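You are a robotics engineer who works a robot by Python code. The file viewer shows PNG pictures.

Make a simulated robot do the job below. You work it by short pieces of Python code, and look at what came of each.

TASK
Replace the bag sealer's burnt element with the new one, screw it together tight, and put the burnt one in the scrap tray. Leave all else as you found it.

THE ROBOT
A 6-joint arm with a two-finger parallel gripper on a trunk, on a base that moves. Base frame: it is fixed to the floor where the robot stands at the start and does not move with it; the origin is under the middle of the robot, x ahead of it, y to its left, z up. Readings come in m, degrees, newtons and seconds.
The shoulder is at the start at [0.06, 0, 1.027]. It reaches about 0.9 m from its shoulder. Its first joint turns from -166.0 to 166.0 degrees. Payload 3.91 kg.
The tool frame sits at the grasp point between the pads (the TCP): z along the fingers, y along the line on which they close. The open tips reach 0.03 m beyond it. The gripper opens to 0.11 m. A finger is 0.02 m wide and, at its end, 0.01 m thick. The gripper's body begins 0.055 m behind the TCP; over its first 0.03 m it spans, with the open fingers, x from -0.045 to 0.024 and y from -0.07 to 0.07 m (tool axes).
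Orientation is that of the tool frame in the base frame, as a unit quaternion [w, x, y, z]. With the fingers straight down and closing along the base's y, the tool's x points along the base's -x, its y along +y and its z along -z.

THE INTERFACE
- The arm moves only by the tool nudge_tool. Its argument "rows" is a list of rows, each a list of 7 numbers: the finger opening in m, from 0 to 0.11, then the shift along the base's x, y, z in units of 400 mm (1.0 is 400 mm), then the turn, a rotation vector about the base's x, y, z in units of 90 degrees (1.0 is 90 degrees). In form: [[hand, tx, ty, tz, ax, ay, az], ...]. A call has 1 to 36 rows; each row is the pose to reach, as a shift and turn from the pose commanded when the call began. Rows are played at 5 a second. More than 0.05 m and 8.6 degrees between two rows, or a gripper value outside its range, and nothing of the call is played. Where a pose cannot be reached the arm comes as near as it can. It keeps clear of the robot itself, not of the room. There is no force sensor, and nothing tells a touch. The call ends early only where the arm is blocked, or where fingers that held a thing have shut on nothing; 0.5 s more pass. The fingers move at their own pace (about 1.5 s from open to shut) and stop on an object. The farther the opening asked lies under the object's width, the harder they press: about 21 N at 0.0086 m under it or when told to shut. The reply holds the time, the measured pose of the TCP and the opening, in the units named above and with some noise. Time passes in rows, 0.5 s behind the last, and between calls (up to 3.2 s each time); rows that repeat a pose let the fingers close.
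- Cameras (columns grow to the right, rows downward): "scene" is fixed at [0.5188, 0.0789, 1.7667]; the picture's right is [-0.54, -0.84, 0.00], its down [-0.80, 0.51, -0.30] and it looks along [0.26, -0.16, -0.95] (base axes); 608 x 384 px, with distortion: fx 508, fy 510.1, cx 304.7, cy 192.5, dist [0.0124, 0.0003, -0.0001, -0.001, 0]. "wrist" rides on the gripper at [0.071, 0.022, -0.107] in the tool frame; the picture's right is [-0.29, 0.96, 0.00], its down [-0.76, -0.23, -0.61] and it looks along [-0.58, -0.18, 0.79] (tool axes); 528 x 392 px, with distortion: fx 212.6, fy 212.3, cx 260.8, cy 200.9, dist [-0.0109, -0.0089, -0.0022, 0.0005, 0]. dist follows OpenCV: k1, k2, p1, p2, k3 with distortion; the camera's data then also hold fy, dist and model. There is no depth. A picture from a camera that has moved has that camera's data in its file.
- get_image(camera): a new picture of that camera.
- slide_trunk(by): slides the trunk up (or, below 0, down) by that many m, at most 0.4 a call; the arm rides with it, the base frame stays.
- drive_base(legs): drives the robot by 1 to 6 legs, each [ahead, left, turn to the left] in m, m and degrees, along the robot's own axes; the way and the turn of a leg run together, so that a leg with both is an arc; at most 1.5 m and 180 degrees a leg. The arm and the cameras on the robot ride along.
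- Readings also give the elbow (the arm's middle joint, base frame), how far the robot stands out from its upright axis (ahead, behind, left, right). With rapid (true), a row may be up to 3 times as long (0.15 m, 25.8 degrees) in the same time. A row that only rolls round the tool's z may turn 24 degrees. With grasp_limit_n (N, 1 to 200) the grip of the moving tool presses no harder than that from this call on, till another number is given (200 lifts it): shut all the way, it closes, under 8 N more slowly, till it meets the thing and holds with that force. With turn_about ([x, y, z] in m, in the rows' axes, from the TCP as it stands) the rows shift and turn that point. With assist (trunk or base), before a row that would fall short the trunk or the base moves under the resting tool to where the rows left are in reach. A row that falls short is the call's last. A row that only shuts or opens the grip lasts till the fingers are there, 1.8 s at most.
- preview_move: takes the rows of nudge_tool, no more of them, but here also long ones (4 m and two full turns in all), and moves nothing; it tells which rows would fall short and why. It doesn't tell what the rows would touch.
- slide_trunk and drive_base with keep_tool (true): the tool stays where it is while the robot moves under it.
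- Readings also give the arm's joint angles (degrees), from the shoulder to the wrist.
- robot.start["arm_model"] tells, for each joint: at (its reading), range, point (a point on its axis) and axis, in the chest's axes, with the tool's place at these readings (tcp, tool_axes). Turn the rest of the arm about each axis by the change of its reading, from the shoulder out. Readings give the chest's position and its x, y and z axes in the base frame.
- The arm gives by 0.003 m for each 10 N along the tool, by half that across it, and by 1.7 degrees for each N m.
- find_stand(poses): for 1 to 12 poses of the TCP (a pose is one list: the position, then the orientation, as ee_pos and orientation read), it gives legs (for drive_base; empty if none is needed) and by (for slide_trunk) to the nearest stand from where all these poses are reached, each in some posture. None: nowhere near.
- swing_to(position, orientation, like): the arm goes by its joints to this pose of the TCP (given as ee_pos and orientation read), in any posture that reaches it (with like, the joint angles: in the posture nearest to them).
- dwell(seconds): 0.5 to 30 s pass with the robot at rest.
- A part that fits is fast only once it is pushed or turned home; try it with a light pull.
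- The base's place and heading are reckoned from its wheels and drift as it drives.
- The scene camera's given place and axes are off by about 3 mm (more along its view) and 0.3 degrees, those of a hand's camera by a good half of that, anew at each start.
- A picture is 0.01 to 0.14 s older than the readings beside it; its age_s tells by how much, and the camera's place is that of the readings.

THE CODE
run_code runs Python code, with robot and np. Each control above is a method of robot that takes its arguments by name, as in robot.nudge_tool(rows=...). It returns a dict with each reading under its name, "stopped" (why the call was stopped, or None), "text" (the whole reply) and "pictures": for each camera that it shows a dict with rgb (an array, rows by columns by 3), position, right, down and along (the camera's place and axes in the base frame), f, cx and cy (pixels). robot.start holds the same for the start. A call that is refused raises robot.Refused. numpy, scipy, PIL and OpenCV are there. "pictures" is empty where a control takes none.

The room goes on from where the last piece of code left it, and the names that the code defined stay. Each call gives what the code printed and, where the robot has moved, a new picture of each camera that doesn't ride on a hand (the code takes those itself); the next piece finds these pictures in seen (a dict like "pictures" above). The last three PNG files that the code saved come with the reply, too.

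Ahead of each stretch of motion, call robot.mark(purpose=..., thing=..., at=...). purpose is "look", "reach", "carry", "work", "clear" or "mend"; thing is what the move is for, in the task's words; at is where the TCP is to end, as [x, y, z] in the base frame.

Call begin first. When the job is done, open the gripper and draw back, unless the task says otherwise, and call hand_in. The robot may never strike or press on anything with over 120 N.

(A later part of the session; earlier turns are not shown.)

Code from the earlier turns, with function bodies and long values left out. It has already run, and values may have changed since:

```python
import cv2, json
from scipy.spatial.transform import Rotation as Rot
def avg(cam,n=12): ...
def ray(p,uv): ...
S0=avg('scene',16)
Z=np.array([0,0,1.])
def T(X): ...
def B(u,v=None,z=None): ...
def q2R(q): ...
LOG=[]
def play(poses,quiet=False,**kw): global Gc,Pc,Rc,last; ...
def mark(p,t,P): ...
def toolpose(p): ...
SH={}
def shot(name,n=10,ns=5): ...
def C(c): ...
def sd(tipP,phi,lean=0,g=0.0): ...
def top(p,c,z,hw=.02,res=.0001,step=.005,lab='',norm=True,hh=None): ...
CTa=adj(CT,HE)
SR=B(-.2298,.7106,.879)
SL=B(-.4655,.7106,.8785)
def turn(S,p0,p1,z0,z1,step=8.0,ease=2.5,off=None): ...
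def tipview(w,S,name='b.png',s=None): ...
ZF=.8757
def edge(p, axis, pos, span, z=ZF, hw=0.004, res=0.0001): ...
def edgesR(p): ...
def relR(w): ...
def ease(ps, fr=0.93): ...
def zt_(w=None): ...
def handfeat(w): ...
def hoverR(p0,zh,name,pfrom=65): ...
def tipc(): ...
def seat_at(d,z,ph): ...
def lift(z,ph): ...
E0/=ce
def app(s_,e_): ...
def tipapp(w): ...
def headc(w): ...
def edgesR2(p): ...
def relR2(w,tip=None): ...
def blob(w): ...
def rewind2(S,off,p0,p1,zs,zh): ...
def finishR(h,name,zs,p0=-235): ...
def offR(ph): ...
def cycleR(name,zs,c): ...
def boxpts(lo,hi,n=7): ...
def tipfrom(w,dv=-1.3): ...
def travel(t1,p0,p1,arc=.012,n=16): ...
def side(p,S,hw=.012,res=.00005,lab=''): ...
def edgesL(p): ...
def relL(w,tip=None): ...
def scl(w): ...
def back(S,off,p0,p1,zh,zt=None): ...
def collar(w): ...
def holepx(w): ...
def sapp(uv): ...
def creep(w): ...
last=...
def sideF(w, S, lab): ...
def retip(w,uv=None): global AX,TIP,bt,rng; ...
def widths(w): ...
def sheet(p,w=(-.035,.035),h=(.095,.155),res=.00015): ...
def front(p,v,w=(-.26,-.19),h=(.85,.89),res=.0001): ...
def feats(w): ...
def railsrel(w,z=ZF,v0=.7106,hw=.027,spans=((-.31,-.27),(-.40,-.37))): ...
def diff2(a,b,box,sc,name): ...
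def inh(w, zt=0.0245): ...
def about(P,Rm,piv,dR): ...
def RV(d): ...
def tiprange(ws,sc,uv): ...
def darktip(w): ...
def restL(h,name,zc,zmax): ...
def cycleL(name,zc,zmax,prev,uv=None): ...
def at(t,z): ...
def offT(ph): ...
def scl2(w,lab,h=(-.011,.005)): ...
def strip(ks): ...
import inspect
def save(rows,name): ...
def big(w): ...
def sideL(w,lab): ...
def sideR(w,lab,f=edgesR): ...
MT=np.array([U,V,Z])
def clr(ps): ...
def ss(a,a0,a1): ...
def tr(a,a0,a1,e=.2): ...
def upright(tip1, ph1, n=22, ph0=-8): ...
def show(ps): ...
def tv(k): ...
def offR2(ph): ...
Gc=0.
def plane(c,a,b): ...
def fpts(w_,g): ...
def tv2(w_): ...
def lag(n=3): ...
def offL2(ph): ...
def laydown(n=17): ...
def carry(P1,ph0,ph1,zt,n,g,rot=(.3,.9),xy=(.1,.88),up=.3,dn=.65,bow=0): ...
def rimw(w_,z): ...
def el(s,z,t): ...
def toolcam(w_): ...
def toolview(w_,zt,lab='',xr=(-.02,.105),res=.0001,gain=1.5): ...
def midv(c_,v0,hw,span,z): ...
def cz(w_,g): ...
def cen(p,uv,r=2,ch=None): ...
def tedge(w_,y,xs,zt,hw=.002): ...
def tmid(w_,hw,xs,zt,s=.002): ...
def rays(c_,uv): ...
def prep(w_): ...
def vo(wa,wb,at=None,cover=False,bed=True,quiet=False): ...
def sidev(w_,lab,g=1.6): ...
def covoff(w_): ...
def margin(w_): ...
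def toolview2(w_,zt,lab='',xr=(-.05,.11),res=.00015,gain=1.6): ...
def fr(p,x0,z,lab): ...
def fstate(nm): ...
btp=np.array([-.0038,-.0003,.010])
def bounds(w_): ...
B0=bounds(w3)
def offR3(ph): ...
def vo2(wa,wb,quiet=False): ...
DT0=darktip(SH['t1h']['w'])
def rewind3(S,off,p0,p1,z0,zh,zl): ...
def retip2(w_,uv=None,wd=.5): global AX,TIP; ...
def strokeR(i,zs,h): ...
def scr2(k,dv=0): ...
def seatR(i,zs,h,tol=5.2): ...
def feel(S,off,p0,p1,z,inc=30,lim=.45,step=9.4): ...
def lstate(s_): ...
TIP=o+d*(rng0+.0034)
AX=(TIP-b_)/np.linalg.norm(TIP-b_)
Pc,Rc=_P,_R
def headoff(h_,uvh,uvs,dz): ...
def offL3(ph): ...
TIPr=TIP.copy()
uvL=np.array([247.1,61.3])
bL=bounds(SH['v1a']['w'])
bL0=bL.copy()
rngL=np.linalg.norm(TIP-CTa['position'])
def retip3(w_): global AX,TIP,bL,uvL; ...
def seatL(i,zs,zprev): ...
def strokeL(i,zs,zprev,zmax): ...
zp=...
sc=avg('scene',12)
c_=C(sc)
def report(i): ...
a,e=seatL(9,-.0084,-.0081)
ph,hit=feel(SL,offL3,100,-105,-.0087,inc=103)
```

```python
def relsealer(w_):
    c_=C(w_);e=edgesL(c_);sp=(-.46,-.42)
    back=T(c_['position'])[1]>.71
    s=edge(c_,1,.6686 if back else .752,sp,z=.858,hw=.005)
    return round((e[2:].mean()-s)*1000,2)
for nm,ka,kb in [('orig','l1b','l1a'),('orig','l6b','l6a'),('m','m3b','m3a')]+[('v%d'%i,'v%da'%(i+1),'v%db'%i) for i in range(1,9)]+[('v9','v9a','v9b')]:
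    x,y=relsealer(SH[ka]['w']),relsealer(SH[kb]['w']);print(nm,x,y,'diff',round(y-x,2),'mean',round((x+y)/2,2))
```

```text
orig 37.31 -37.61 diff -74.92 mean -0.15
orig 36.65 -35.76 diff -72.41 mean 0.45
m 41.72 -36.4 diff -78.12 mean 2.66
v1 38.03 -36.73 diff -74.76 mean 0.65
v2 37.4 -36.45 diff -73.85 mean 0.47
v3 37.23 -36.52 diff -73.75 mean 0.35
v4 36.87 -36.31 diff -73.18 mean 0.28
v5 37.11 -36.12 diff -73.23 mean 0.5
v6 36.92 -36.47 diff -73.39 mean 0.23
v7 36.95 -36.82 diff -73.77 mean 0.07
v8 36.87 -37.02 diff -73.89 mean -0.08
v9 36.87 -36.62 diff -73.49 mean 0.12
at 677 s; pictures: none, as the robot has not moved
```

```python
src=inspect.getsource(vo2).replace('def vo2','def vo3').replace("m=inr(Xf,-.485,-.211,.681,.741);X[m]=Xf[m]","m=inr(Xf,-.492,-.204,.676,.745);X[m]=np.nan")
exec(src)
def regcam(ref,w_):
    t,r=vo3(ref,w_,True);ca=C(ref);Pa,Ra=toolpose(ref);at=Pa+Ra@TIP;Rd=Rot.from_rotvec(np.radians(r)@MT).as_matrix()
    c=dict(ca);c['position']=at+(t@MT)/1000+Rd@(ca['position']-at)
    for k in('right','down','along'): c[k]=Rd@ca[k]
    c['rgb']=w_['rgb'];return c
eA=edgesL(C(SH['l1b']['w']));eB=edgesL(C(SH['l1a']['w']))
def leftend(ka,kb):
    x=(edgesL(regcam(SH['l1b']['w'],SH[ka]['w']))-eA)*1000;y=(edgesL(regcam(SH['l1a']['w'],SH[kb]['w']))-eB)*1000
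    print(ka,kb,x.round(1),y.round(1),'lift',round((y[2:].mean()-x[2:].mean())/.8,2),'dv',round((y[2:].mean()+x[2:].mean())/2,2))
for ka,kb in [('l6b','l6a'),('m3b','m3a'),('v2a','v1b'),('v4a','v3b'),('v6a','v5b'),('v7a','v6b'),('v8a','v7b'),('v9a','v8b'),('v9a','v9b')]: leftend(ka,kb)
```

```text
l6b l6a [-1.  -0.8 -0.4 -0.4] [0.3 0.3 0.7 0.9] lift 1.53 dv 0.2
m3b m3a [1.2 1.5 0.5 0.5] [0.7 0.8 0.6 0.7] lift 0.2 dv 0.6
v2a v1b [-0.9 -0.7 -1.4 -0.8] [0.  0.4 1.2 1.8] lift 3.24 dv 0.2
v4a v3b [-1.  -0.6 -0.9 -0.5] [-0.1  0.4  1.3  1.9] lift 2.86 dv 0.44
v6a v5b [-0.7 -0.5 -0.5 -0.3] [-0.3  0.3  1.3  1.6] lift 2.25 dv 0.53
v7a v6b [-0.8 -0.7 -0.3 -0.2] [-0.3  0.2  1.2  1.3] lift 1.9 dv 0.49
v8a v7b [-0.8 -0.8 -0.1 -0.1] [-0.3  0.   1.   1.2] lift 1.51 dv 0.51
v9a v8b [-0.9 -0.6  0.2  0.1] [-0.3  0.1  0.9  1. ] lift 1.09 dv 0.55
v9a v9b [-0.9 -0.6  0.2  0.1] [-0.4 -0.   0.8  0.9] lift 0.89 dv 0.47
at 677 s; pictures: none, as the robot has not moved
```

```python
a,e=seatL(10,-.0092,-.0087);assert e[2]<-.0042
ph,hit=feel(SL,offL3,100,-105,-.0095,inc=103);report(10)
if not hit:
    a,e=seatL(11,-.0108,-.0095);assert e[2]<-.0048
    leftend('v11a','v10b')
    ph,hit=feel(SL,offL3,100,-105,-.011,inc=52);report(11)
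    k='v11b'
else: k='v10b'
save([[tv2(a),tv2(SH[k]['w'])]],'c.png')
```

```text
v10h cam-tcp [-0.4702  0.7116  1.0642] err [-3.    0.29  1.04] rot [-0.3  -0.22 -0.16]
  ext [245.7  53.6] dark [246.3  53.2] creep [10.96 16.35]
  off [-1.32  0.31  1.76]
v10a cam-tcp [-0.4671  0.7127  1.0562] err [-1.04  1.65  4.12] rot [-0.32  0.19 -0.24]
  seated [-3.7 -5.1 -4. ] rel [-0.1  -0.21 -5.8 ]
ph -3 lag 0.39 z [-5.7 -5.3] g 0.0295
ph -105 lag 0.72 z [-5.9 -5.6] g 0.0296
v10b cam-tcp [-0.4668  0.7104  1.0554] err [-0.8   0.19  4.11] rot [-0.2   0.08  0.69]
  hand dz -1.25 creep [5.37 8.81]
  scene [np.float64(0.683), np.float64(0.7379), np.float64(0.6815), np.float64(0.7369)]
at 687 s; pictures: scene, c.png
```

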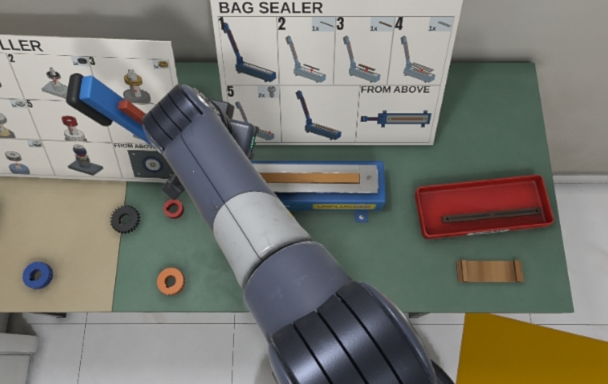

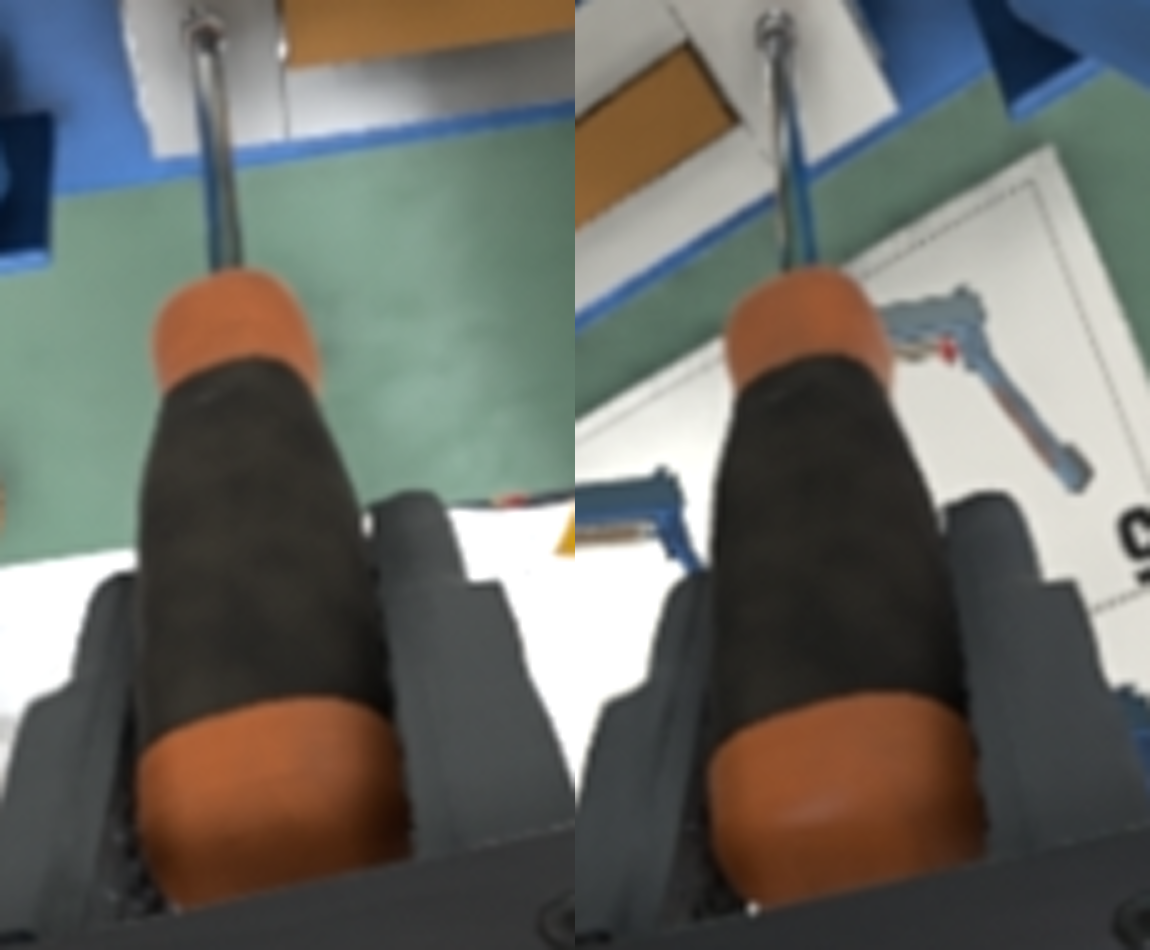

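```python
a,e=seatL(11,-.0112,-.0095);assert e[2]<-.0048
leftend('v11a','v10b')
def tighten(S,off,p0,p1,z,inc=15,lim=.95,nm='x'):
    ph=p0;g0=last['gripper_width'];print('base lag',round(lag(),2));out=[]
    while ph>p1:
        q=ph-inc;play([sd(S+Z*z+off(x),x) for x in np.linspace(ph,q,3)[1:]],quiet=True);ph=q
        w_=avg('wrist',6);l=lag();g=last['gripper_width'];out.append(w_)
        print('ph',ph,'lag',round(l,2),'zerr',round((last['ee_pos'][2]-Pc[2])*1000,1),'g',g,'creep',((bounds(w_)-B0)*1000).round(2))
        if l>lim or abs(g-g0)>.0009: break
    return ph,out
ph,ws=tighten(SL,offL3,100,25,-.0114)
save([[tv2(x)[::2,::2] for x in [a]+ws]],'c.png')
```

```text
v11h cam-tcp [-0.4675  0.7113  1.0627] err [-0.31  0.33  1.11] rot [-0.28 -0.28 -0.28]
  ext [245.8  52.4] dark [244.9  52.3] creep [12.12 18.05]
  off [-1.19  0.62 -0.02]
v11a cam-tcp [-0.4665  0.7115  1.0554] err [0.44 1.13 4.6 ] rot [-0.4  -0.   -0.44]
  seated [-7.1 -6.6 -6.2] rel [ 0.42 -0.27 -6.57]
v11a v10b [-0.8 -0.4  0.4  0.3] [-0.5  0.1  0.8  0.8] lift 0.53 dv 0.55
base lag -0.43
ph 85 lag 0.08 zerr 6.2 g 0.0296 creep [12.17 17.89]
ph 70 lag 0.61 zerr 5.5 g 0.0296 creep [12.4  16.85]
ph 55 lag 0.99 zerr 4.5 g 0.0291 creep [12.31 16.39]
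at 693 s; pictures: scene, c.png
```

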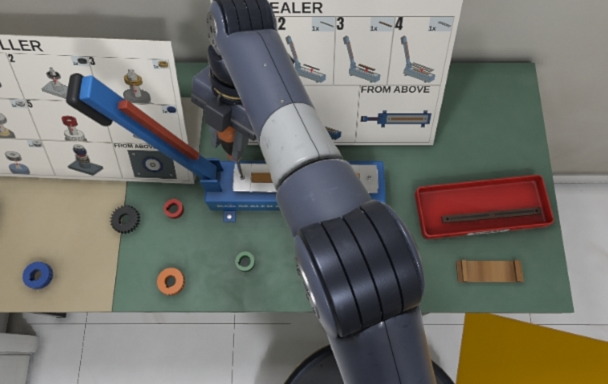

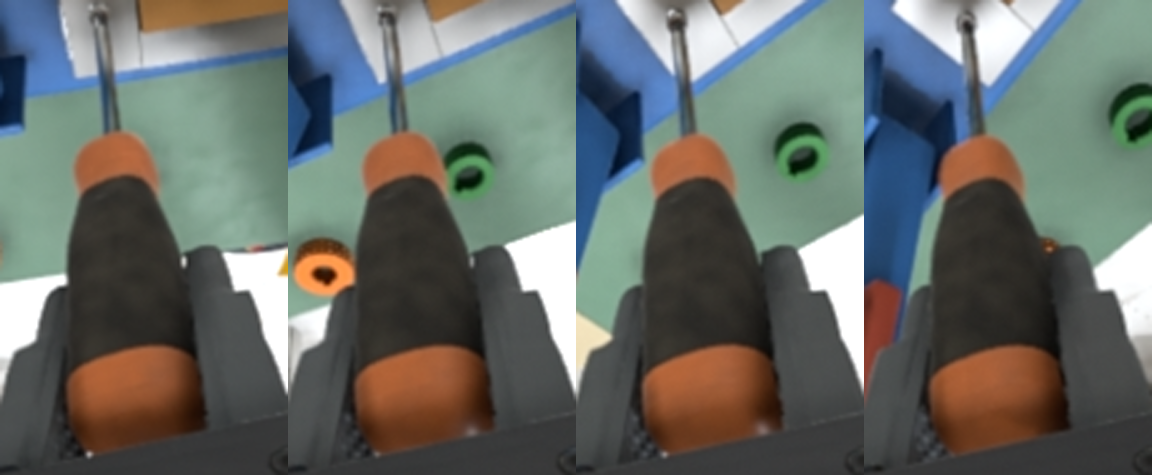

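```python
o,d=ray(CTa,(245.6,54.6));TIP=o+d*np.linalg.norm(TIP-CTa['position']);b_=btp+E0*.0072;AX=(TIP-b_)/np.linalg.norm(TIP-b_)
t0=tipc();print(T(t0))
up=[(Pc+Z*z,Rc,0.) for z in (.005,.012,.019)]
_P,_R=Pc,Rc;Pc,Rc=up[-1][0],up[-1][1]
ps=up+ease(travel(SR+offR3(65)+Z*.002,ph,65,arc=.008,n=10))
Pc,Rc=_P,_R
print(clr(ps))
mark('reach','right screw',ps[-1][0])
play(ps,rapid=True)
h,sc=shot('y1h',12,20);print(darktip(h)-DT0+np.array([249.2,65.7]),(bounds(h)-B0)*1000);relR(h);lstate(sc);print(edgesL(C(sc)),edgesR(C(sc)))
tipview(h,SR,'b.png')
save([[tv(k) for k in ['t8h','t8a','u2','y1h']]]+[[top(C(s_),(-.3478,.7106),ZF,hw=.15,res=.00025,step=.01,hh=.036,norm=True)] for s_ in [S0,sc]],'a.png')
```

```text
[-0.4682  0.7092  0.8679]
0.0267
 t 696.3 tcp [-0.2329  0.7117  1.0637] err mm [-0.5  2.   0.5] rot [ 0.01  0.23 -0.38] g 0.0291 q [32.8, 45.8, 0.0, 57.2, 9.1, 95.2, -155.5] chest 1.0862 
y1h cam-tcp [-0.2314  0.7104  1.0642] err [1.02 0.73 0.98] rot [-0.    0.13 -0.33]
[244.28    56.0156] [12.1122 17.0437]
edges [-0.2165 -0.2163  0.6812  0.7352] tip-screw [0.6 1.6 3. ]
[np.float64(0.6847), np.float64(0.7389), np.float64(0.6831), np.float64(0.7379), np.float64(0.6828), np.float64(0.7376)] -0.4809 -0.4818
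[-0.4814 -0.4808  0.6843  0.7389] [-0.2151 -0.2148  0.6815  0.7369]
tip-screw mm [-0.98 -0.69  2.98]
at 696 s; pictures: scene, b.png, a.png
```

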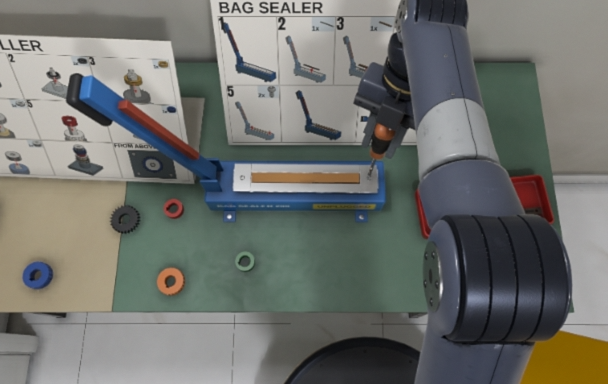

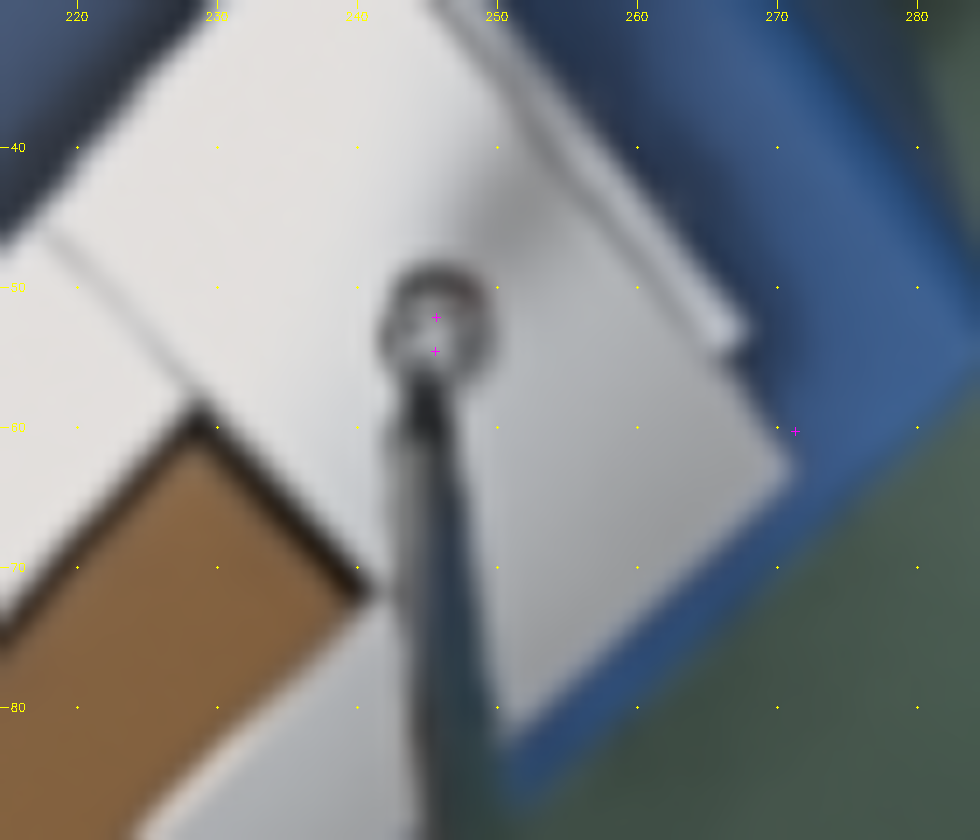

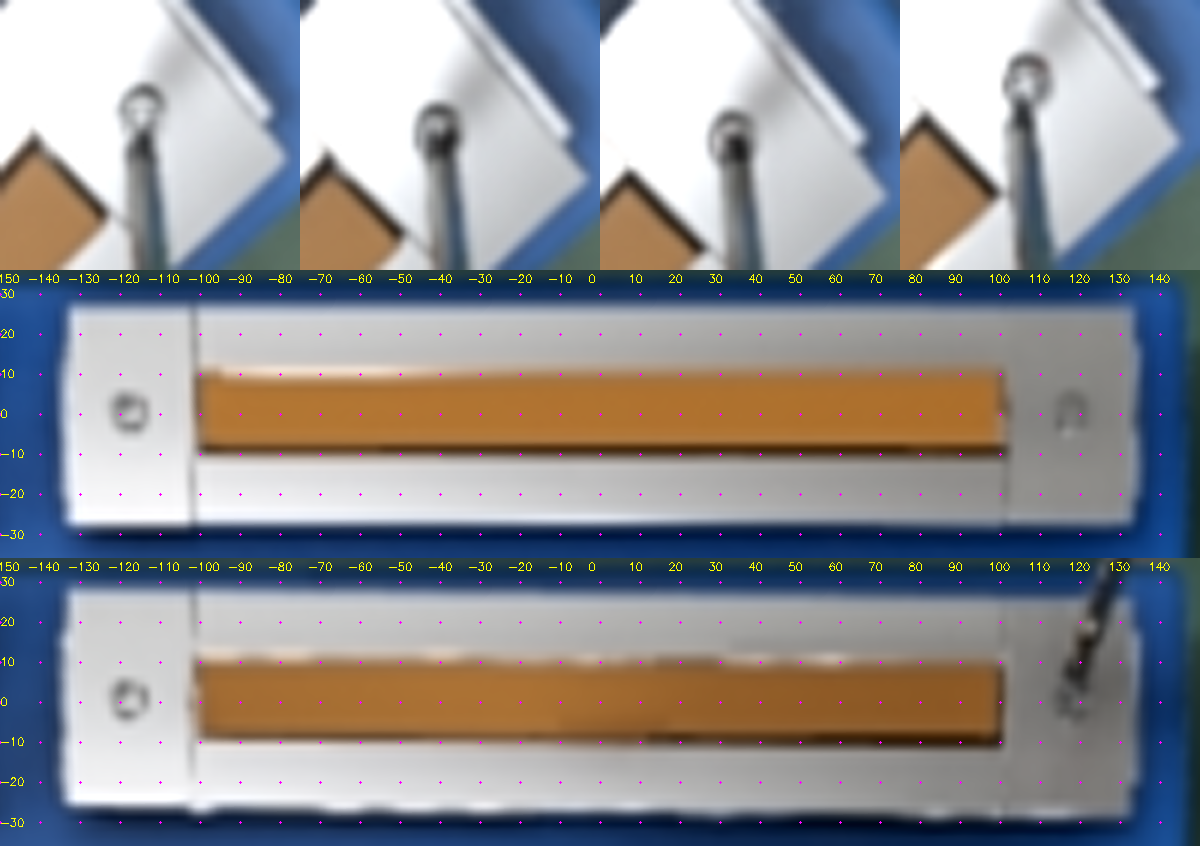

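```python
import inspect
print(T(tipc()), offR3, SR, Gc)
```

```text
[-0.2314  0.7092  0.881 ] <function offR3 at 0x7fdaafad8cc0> [ 0.7232 -0.1864  0.879 ] 0.0
at 696 s; pictures: none, as the robot has not moved
```

```python
print(headoff(h,(245.7,52.8),(244.5,56.6),0.0096)*1000)
print(headoff(h,(245.7,52.8),(244.5,55.8),0.0096)*1000)
for p in (65,20,-25,-70,-115,-160,-205,-235): print(p,T(offR3(p))*1000)
print(T(tipc()-SR)*1000)
def tv3(w_): return cv2.resize(np.clip(w_['rgb'][35:85,222:272]*1.3,0,255).astype(np.uint8),None,fx=12,fy=12,interpolation=cv2.INTER_CUBIC)
print(list(SH.keys())[-30:])
save([[tv3(SH['t8h']['w']),tv3(h)]],'a.png')
```

```text
[-1.186   1.3785  9.6   ]
[-0.6377  1.9347  9.6   ]
65 [-1.6 -1.4  0. ]
20 [-1.4432 -0.7263  0.    ]
-25 [-1.2442  0.0316  0.    ]
-70 [-0.85   -0.2375  0.    ]
-115 [-0.4 -0.8  0. ]
-160 [-0.775 -1.07   0.   ]
-205 [-1.15 -1.34  0.  ]
-235 [-1.3 -1.4  0. ]
[-1.6 -1.4  2. ]
['v2h', 'v2a', 'v2b', 'v3h', 'v3a', 'v3b', 'v4h', 'v4a', 'v4b', 'v5h', 'v5a', 'v5b', 'v6h', 'v6a', 'v6b', 'v7h', 'v7a', 'v7b', 'v8h', 'v8a', 'v8b', 'v9h', 'v9a', 'v9b', 'v10h', 'v10a', 'v10b', 'v11h', 'v11a', 'y1h']
at 696 s; pictures: a.png
```

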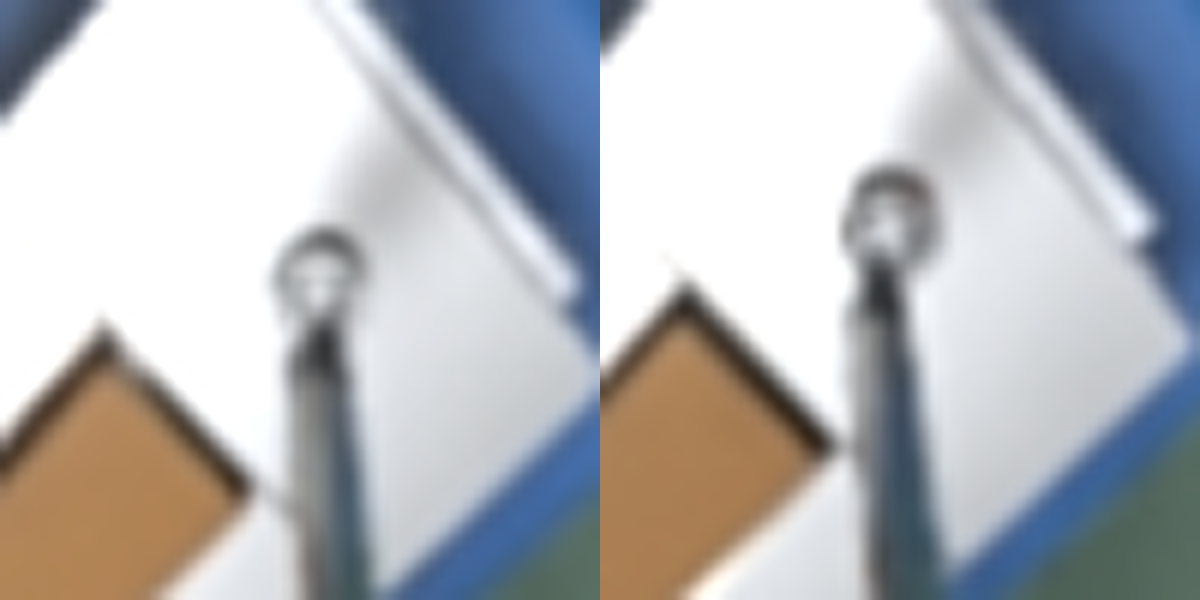

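```python
w8=SH['t8h']['w']
px=lambda x,y:(222+x/12-.5,35+y/12-.5)
print(headoff(w8,px(321,277),px(322,325),0.008)*1000, headoff(h,px(290,218),px(283,265),0.008)*1000)
print(T(np.array(h['right'])),T(np.array(h['down'])))
for k in ('t8h','t8a','t8b'):
    if k in SH: print(k,T(SH[k]['Pc'])*1000, T(toolpose(SH[k]['w'])[0])*1000)
```

```text
[-0.6131 -0.203   8.    ] [-1.1718  0.3167  8.    ]
[ 0.7485 -0.6566  0.0921] [-0.4164 -0.3574  0.836 ]
t8h [-229.2195  713.7644 1061.5503] [-228.9893  713.2684 1062.178 ]
t8a [-229.3434  712.8074 1048.0857] [-229.1624  712.9482 1053.7608]
t8b [-235.4298  709.7507 1047.8857] [-237.5235  710.4296 1052.701 ]
at 696 s; pictures: none, as the robot has not moved
```

```python
d=B(.0009,-.0010,0)
t1=tipc()+d;t1[2]=.879-.0112
mark('work','right screw',sd(t1,65)[0])
seat_at(d,-.0112,65)
w,sc=shot('y1a');print(zt_(w),last['gripper_width'],((bounds(w)-B0)*1000).round(2),lag())
save([[tv3(h),tv3(w)]],'a.png')
```

```text
y1a cam-tcp [-0.2318  0.71    1.0555] err [-0.2   1.34  5.56] rot [-0.2   0.12 -0.42]
[-5.3 -5.6 -5.1] 0.0291 [12.07 17.06] -0.4454432333113408
at 697 s; pictures: scene, a.png
```

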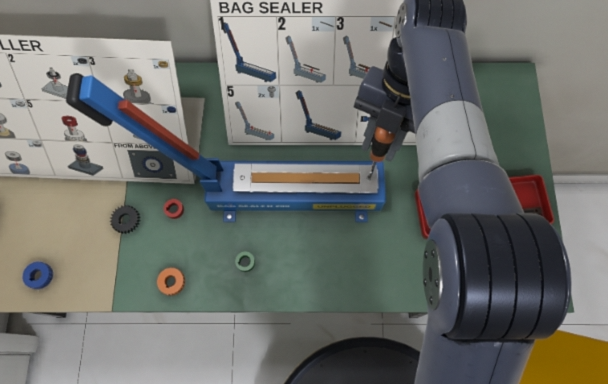

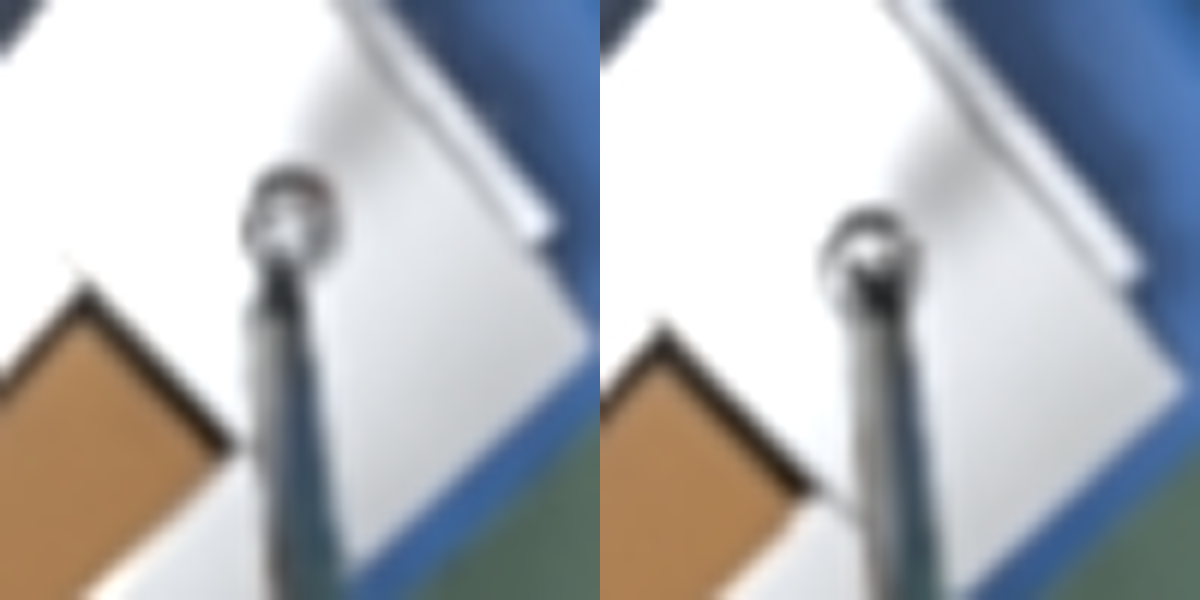

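```python
def tv4(w_): return cv2.resize(np.clip(w_['rgb'][42:78,230:266]*1.3,0,255).astype(np.uint8),None,fx=10,fy=10,interpolation=cv2.INTER_CUBIC)
print(list(SH.keys())[-70:])
ks=['t8a','v10a','v11a','y1a']
save([[tv4(SH[k]['w']) for k in ks]],'a.png')
for k in ks:
    P,Rm=toolpose(SH[k]['w']);print(k,T(P)*1000,T(P-SH[k]['Pc'])*1000)
```

```text
['C10', 'K7', 'K8', 'K9', 'K10', 'K11', 'K12', 'K13', 'j1', 'j2', 't1h', 't1a', 't1b', 't2h', 't2a', 't2b', 't3h', 't3a', 't3b', 't4h', 't4a', 't4b', 't5h', 't5a', 't5b', 't6h', 't6a', 't6b', 't7h', 't7a', 't7b', 't8h', 't8a', 't8b', 'u1', 'u2', 'v1h', 'v1a', 'v1b', 'v2h', 'v2a', 'v2b', 'v3h', 'v3a', 'v3b', 'v4h', 'v4a', 'v4b', 'v5h', 'v5a', 'v5b', 'v6h', 'v6a', 'v6b', 'v7h', 'v7a', 'v7b', 'v8h', 'v8a', 'v8b', 'v9h', 'v9a', 'v9b', 'v10h', 'v10a', 'v10b', 'v11h', 'v11a', 'y1h', 'y1a']
t8a [-229.1624  712.9482 1053.7608] [0.181  0.1408 5.6751]
v10a [-467.1484  712.6704 1056.164 ] [-1.0449  1.6458  4.1214]
v11a [-466.49    711.467  1055.3557] [0.4433 1.1323 4.5997]
y1a [-231.7582  710.0178 1055.5314] [-0.2033  1.3368  5.5593]
at 697 s; pictures: a.png
```

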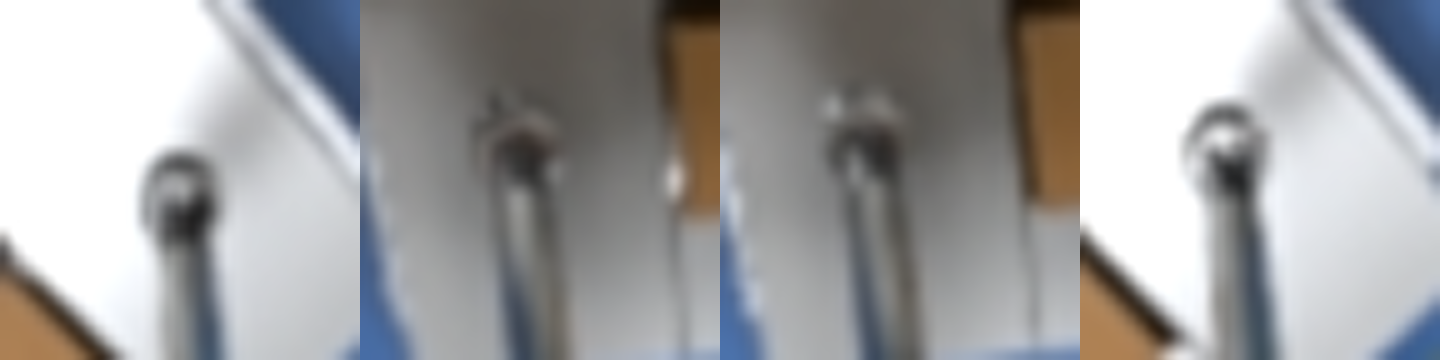

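```python
TIP=TIP-Rc.T@d
print(T(tipc()-SR)*1000)
mark('work','right screw',sd(SR+Z*-.011+offR3(-175),-175)[0])
ph,imgs=tighten(SR,offR3,65,-115,-.0108,inc=30,lim=.6)
w,sc=shot('y1b');print(zt_(w),lstate(sc),edgesL(C(sc)),edgesR(C(sc)))
save([[tv4(x) for x in imgs[:3]],[tv4(x) for x in imgs[3:]] or [tv4(w)]],'a.png')
```

```text
[ -1.6  -1.4 -11.2]
base lag -0.45
Traceback (most recent call last):
  File "code182", line 4, in <module>
    ph,imgs=tighten(SR,offR3,65,-115,-.0108,inc=30,lim=.6)
            ~~~~~~~^^^^^^^^^^^^^^^^^^^^^^^^^^^^^^^^^^^^^^^
  File "code175", line 6, in tighten
    q=ph-inc;play([sd(S+Z*z+off(x),x) for x in np.linspace(ph,q,3)[1:]],quiet=True);ph=q
             ~~~~^^^^^^^^^^^^^^^^^^^^^^^^^^^^^^^^^^^^^^^^^^^^^^^^^^^^^^^^^^^^^^^^^^
  File "code7", line 23, in play
    r=robot.nudge_tool(rows=unwrap(rows_of(ch)),**kw);last=r
Refused: row 1 steps farther than a row can; nothing moved
at 697 s; pictures: scene
```

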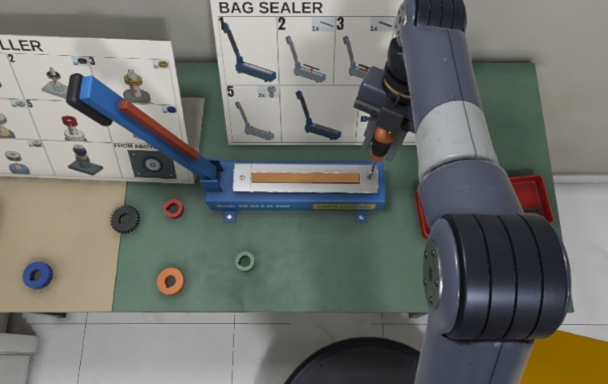

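```python
def tighten(S,off,p0,p1,z,inc=15,lim=.95,nm='x'):
    ph=p0;g0=last['gripper_width'];print('base lag',round(lag(),2));out=[]
    while ph>p1:
        q=ph-inc;n=int(np.ceil(inc/8.));play([sd(S+Z*z+off(x),x) for x in np.linspace(ph,q,n+1)[1:]],quiet=True);ph=q
        w_=avg('wrist',6);l=lag();g=last['gripper_width'];out.append(w_)
        print('ph',ph,'lag',round(l,2),'zerr',round((last['ee_pos'][2]-Pc[2])*1000,1),'g',g,'creep',((bounds(w_)-B0)*1000).round(2))
        if l>lim or abs(g-g0)>.0009: break
    return ph,out
ph,imgs=tighten(SR,offR3,65,-115,-.0108,inc=45,lim=.5)
w,sc=shot('y1b');print(zt_(w),lstate(sc),edgesL(C(sc)),edgesR(C(sc)))
save([[tv4(x) for x in imgs],[tv2(SH['y1a']['w']),tv2(w)]],'a.png')
```

```text
base lag -0.45
ph 20 lag 0.83 zerr 3.1 g 0.0332 creep [15.37 18.86]
y1b cam-tcp [-0.2326  0.7089  1.0544] err [-0.91 -0.75  4.  ] rot [ 0.02 -0.45  0.82]
[np.float64(0.6847), np.float64(0.7388), np.float64(0.6832), np.float64(0.7379), np.float64(0.6829), np.float64(0.7376)] -0.4809 -0.4818
[-7.7 -6.8 -7.4] None [-0.4814 -0.4808  0.6843  0.7388] [-0.2152 -0.217   0.6815  0.7368]
at 699 s; pictures: scene, a.png
```

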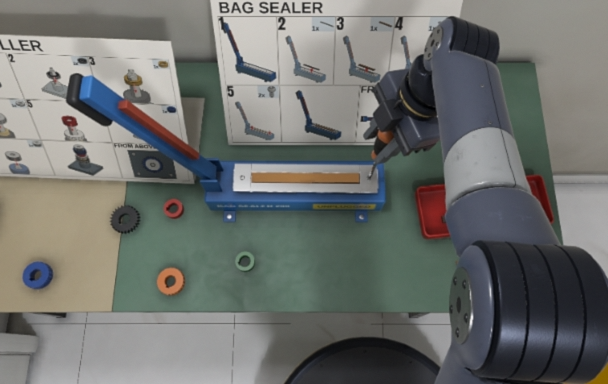

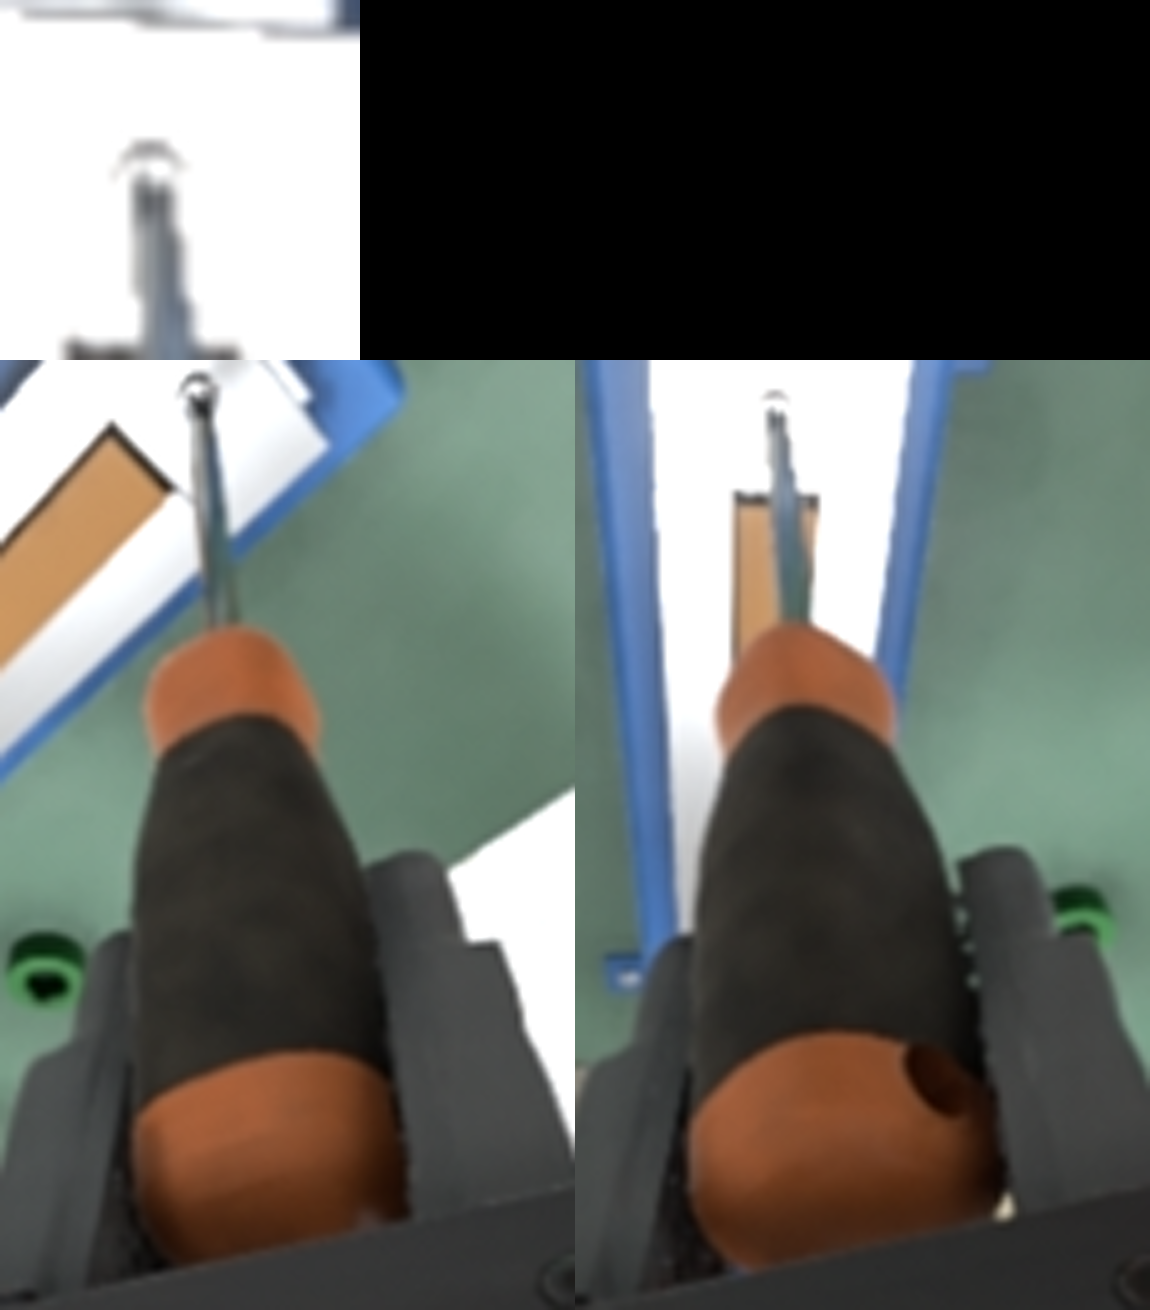

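```python
def sv(s,x0=340,x1=450,y0=60,y1=200,f=5): return cv2.resize(np.clip(s['rgb'][y0:y1,x0:x1]*1.3,0,255).astype(np.uint8),None,fx=f,fy=f,interpolation=cv2.INTER_CUBIC)
save([[sv(SH['y1a']['s']),sv(sc)]],'a.png')
print(list(SH.keys())[:110])
for L in LOG[-16:]: print(T(L[0]),L[2]['gripper_width'],round(Rot.from_matrix(q2R(L[2]['orientation'])@L[1].T).as_rotvec(degrees=True)[2],2),round(np.degrees(np.arctan2(*T(L[1][:,1])[1::-1])),1))
print(TIP,AX)
```

```text
['4', '5', '6', '7', '8', '9', '10', '11', '11b', '12', '13', '14', '15', '16', '17', '18', 'r4a', 'r4b', 'r4c', 'r5a', 'r5b', 'r5c', 'r6h', 'r6a', 'r6b', 'r6c', 'r7h', 'r7a', 'r7b', 'r7c', 'r8h', 'r8a', 'r8b', 'r8c', 'l0', 'l1a', 'l1b', 'l1c', 'l2h', 'l2a', 'l2b', 'l3h', 'l3a', 'l3b', 'l4h', 'l4a', 'l4b', 'l5h', 'l5a', 'l5b', 'l6h', 'l6a', 'l6b', 'l6c', 'l7h', 'l7a', 'l7b', 'l7c', 'l8h', 'l8a', 'l8b', 'l8c', 'l9h', 'l9a', 'l9b', 'l9c', 'l10h', 'l10a', 'l10b', 'l10c', 'l11h', 'l11a', 'l11b', 'l11c', 'p1', 'p2', 'f1', 'f2', 'f3', 'f4', 'f5', 'f6', 'f7', 'f8', 'f9', 'g1', 'g2', 'g3', 'm0', 'm1a', 'm1a2', 'm1b', 'm1c', 'm2h', 'm2a', 'm2b', 'm2c', 'm3h', 'm3a', 'm3b', 'm3c', 'm4h', 'm4a', 'm4b', 'm4c', 'm5h', 'm5a', 'm5b', 'm5c', 'm6h']
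[-0.4672  0.7116  1.0635] 0.0295 -0.42 9.9
[-0.4668  0.712   1.0524] 0.0295 -0.04 9.9
[-0.4657  0.7116  1.0516] 0.0295 0.1 -93.1
[-0.4662  0.7099  1.0516] 0.0295 0.02 164.9
[-0.4672  0.7113  1.0631] 0.0295 -0.12 9.9
[-0.4661  0.711   1.052 ] 0.0295 -0.2 9.9
[-0.466   0.7117  1.0512] 0.0295 0.44 -93.1
[-0.466   0.7102  1.0512] 0.0296 0.81 164.9
[-0.4672  0.711   1.0615] 0.0296 -0.36 9.9
[-0.4669  0.7103  1.0508] 0.0296 -0.42 9.9
[-0.4675  0.7106  1.0501] 0.0296 0.05 -5.1
[-0.4676  0.7108  1.0501] 0.0296 0.61 -20.1
[-0.4677  0.7111  1.0501] 0.0291 1.0 -35.1
[-0.2325  0.7097  1.0632] 0.0291 -0.38 -25.1
[-0.2316  0.7087  1.05  ] 0.0291 -0.51 -25.1
[-0.2317  0.7096  1.0504] 0.0332 0.84 -70.1
[0.0636 0.0012 0.1707] [0.3462 0.007  0.9381]
at 699 s; pictures: a.png
```

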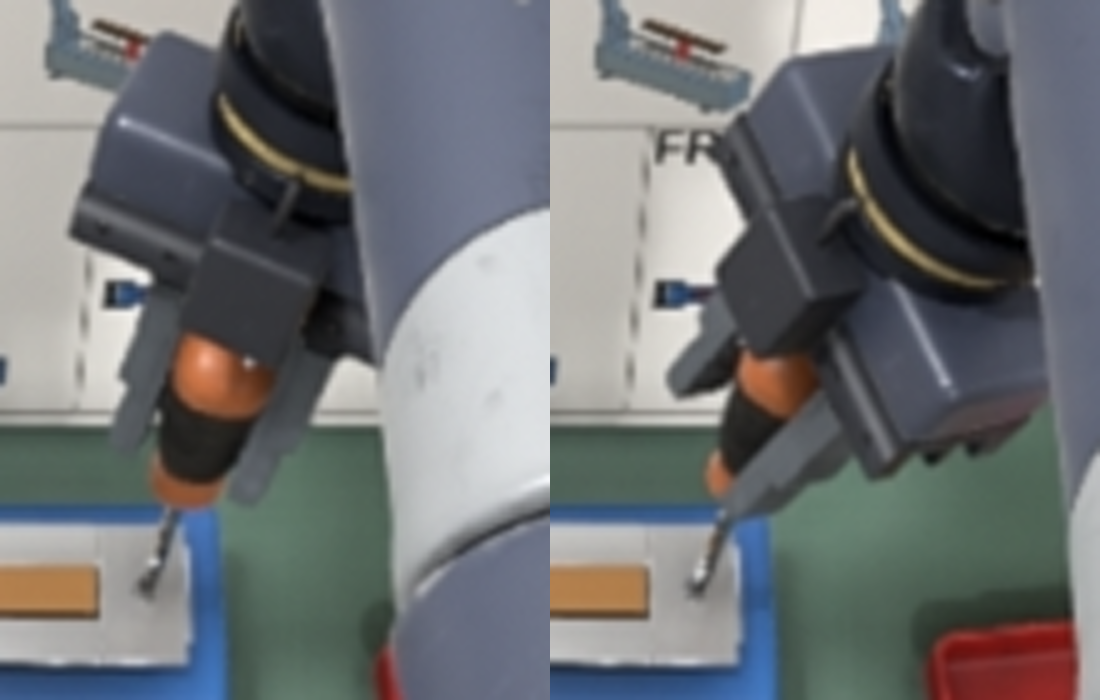

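```python
mark('mend','screwdriver',sd(SR+Z*-.0108+offR3(50),50)[0])
imgs=[]
for q in (32,42,50):
    play([sd(SR+Z*-.0108+offR3(x),x) for x in np.linspace(ph,q,3)[1:]],quiet=True);ph=q
    w_=avg('wrist',6);l=lag();g=last['gripper_width'];imgs.append(w_)
    print(ph,'lag',round(l,2),'g',g,'zerr',round((last['ee_pos'][2]-Pc[2])*1000,1),((bounds(w_)-B0)*1000).round(2))
    if l<-.4 or g<.0300: break
save([[tv2(w)]+[tv2(x) for x in imgs]],'a.png')
```

```text
32 lag -0.16 g 0.0331 zerr 3.1 [15.34 18.99]
42 lag -1.48 g 0.0329 zerr 2.7 [16.11 21.75]
at 701 s; pictures: scene, a.png
```

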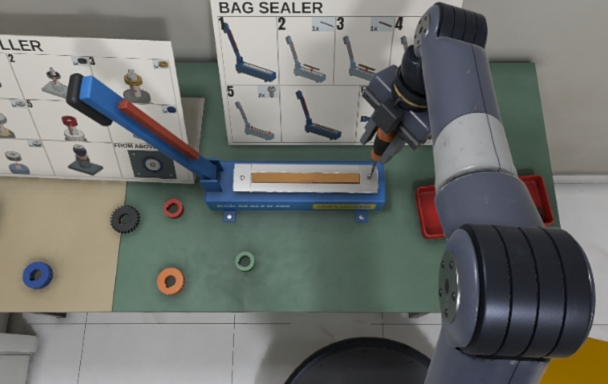

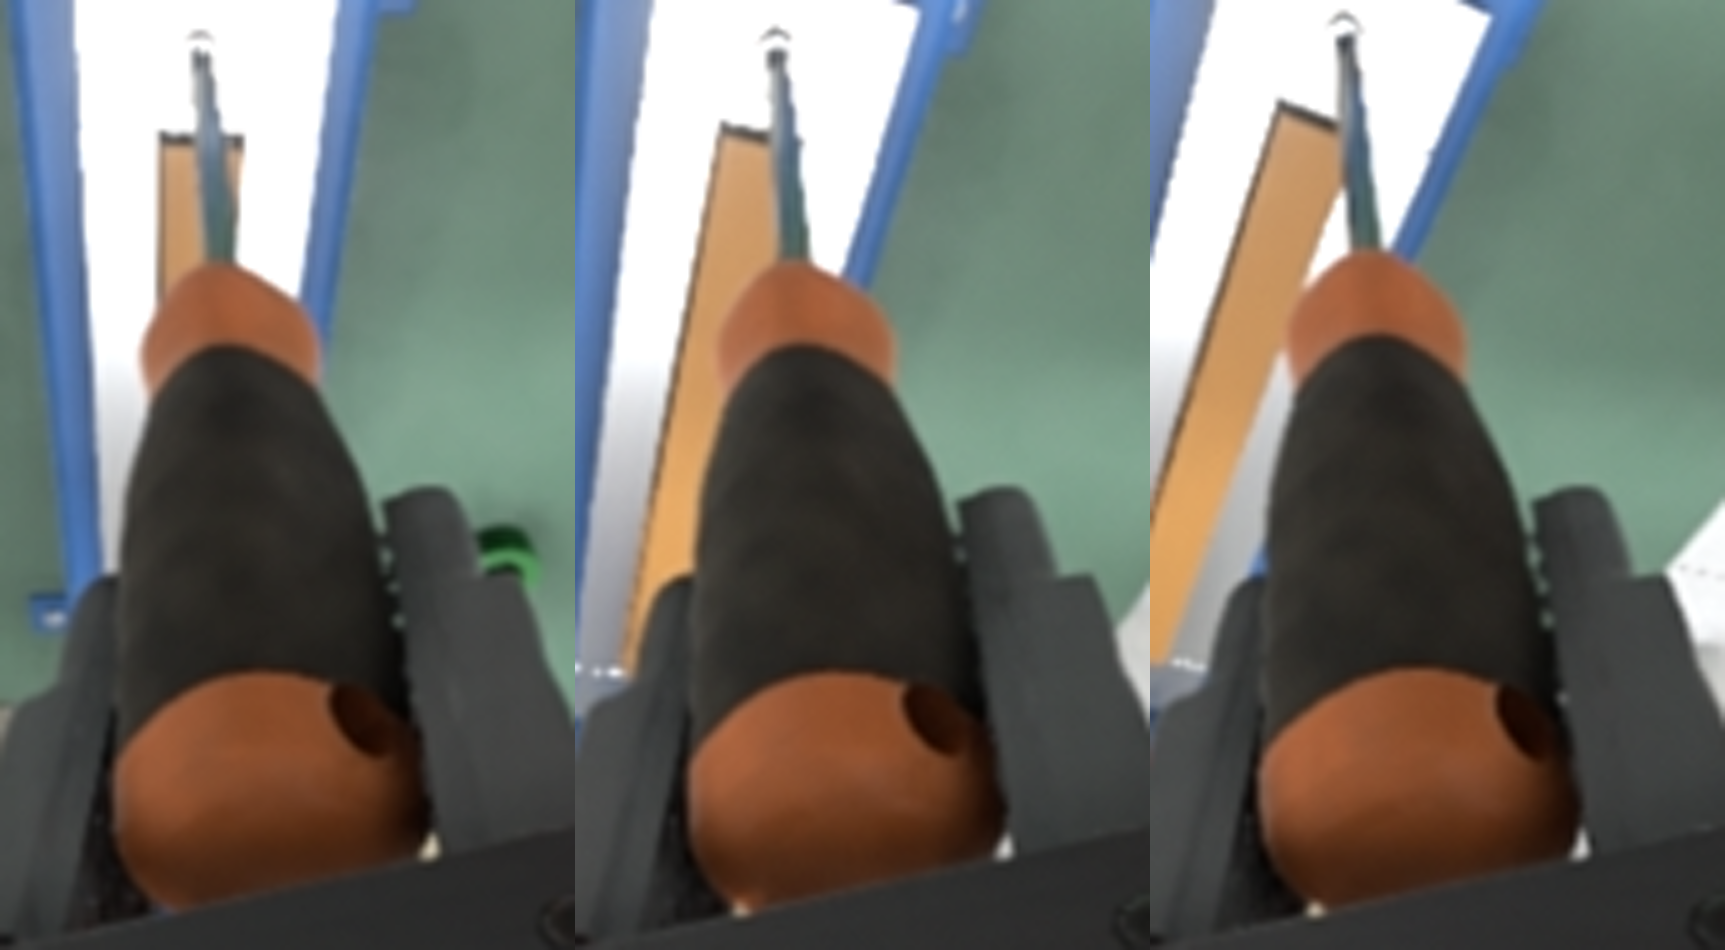

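```python
mark('work','right screw',sd(SR+Z*-.0108+offR3(20),20)[0])
imgs=[]
for q in (28,24,20,16):
    play([sd(SR+Z*-.0112+offR3(x),x) for x in np.linspace(ph,q,3 if ph-q>8 else 2)[1:]],quiet=True);ph=q
    w_=avg('wrist',6);l=lag();g=last['gripper_width'];imgs.append(w_)
    print(ph,'lag',round(l,2),'g',g,'zerr',round((last['ee_pos'][2]-Pc[2])*1000,1),((bounds(w_)-B0)*1000).round(2))
    if l>.6 or g<.0320: break
save([[tv2(x) for x in imgs]],'a.png')
```

```text
28 lag 0.64 g 0.0327 zerr 2.6 [16.41 21.56]
at 701 s; pictures: scene, a.png
```

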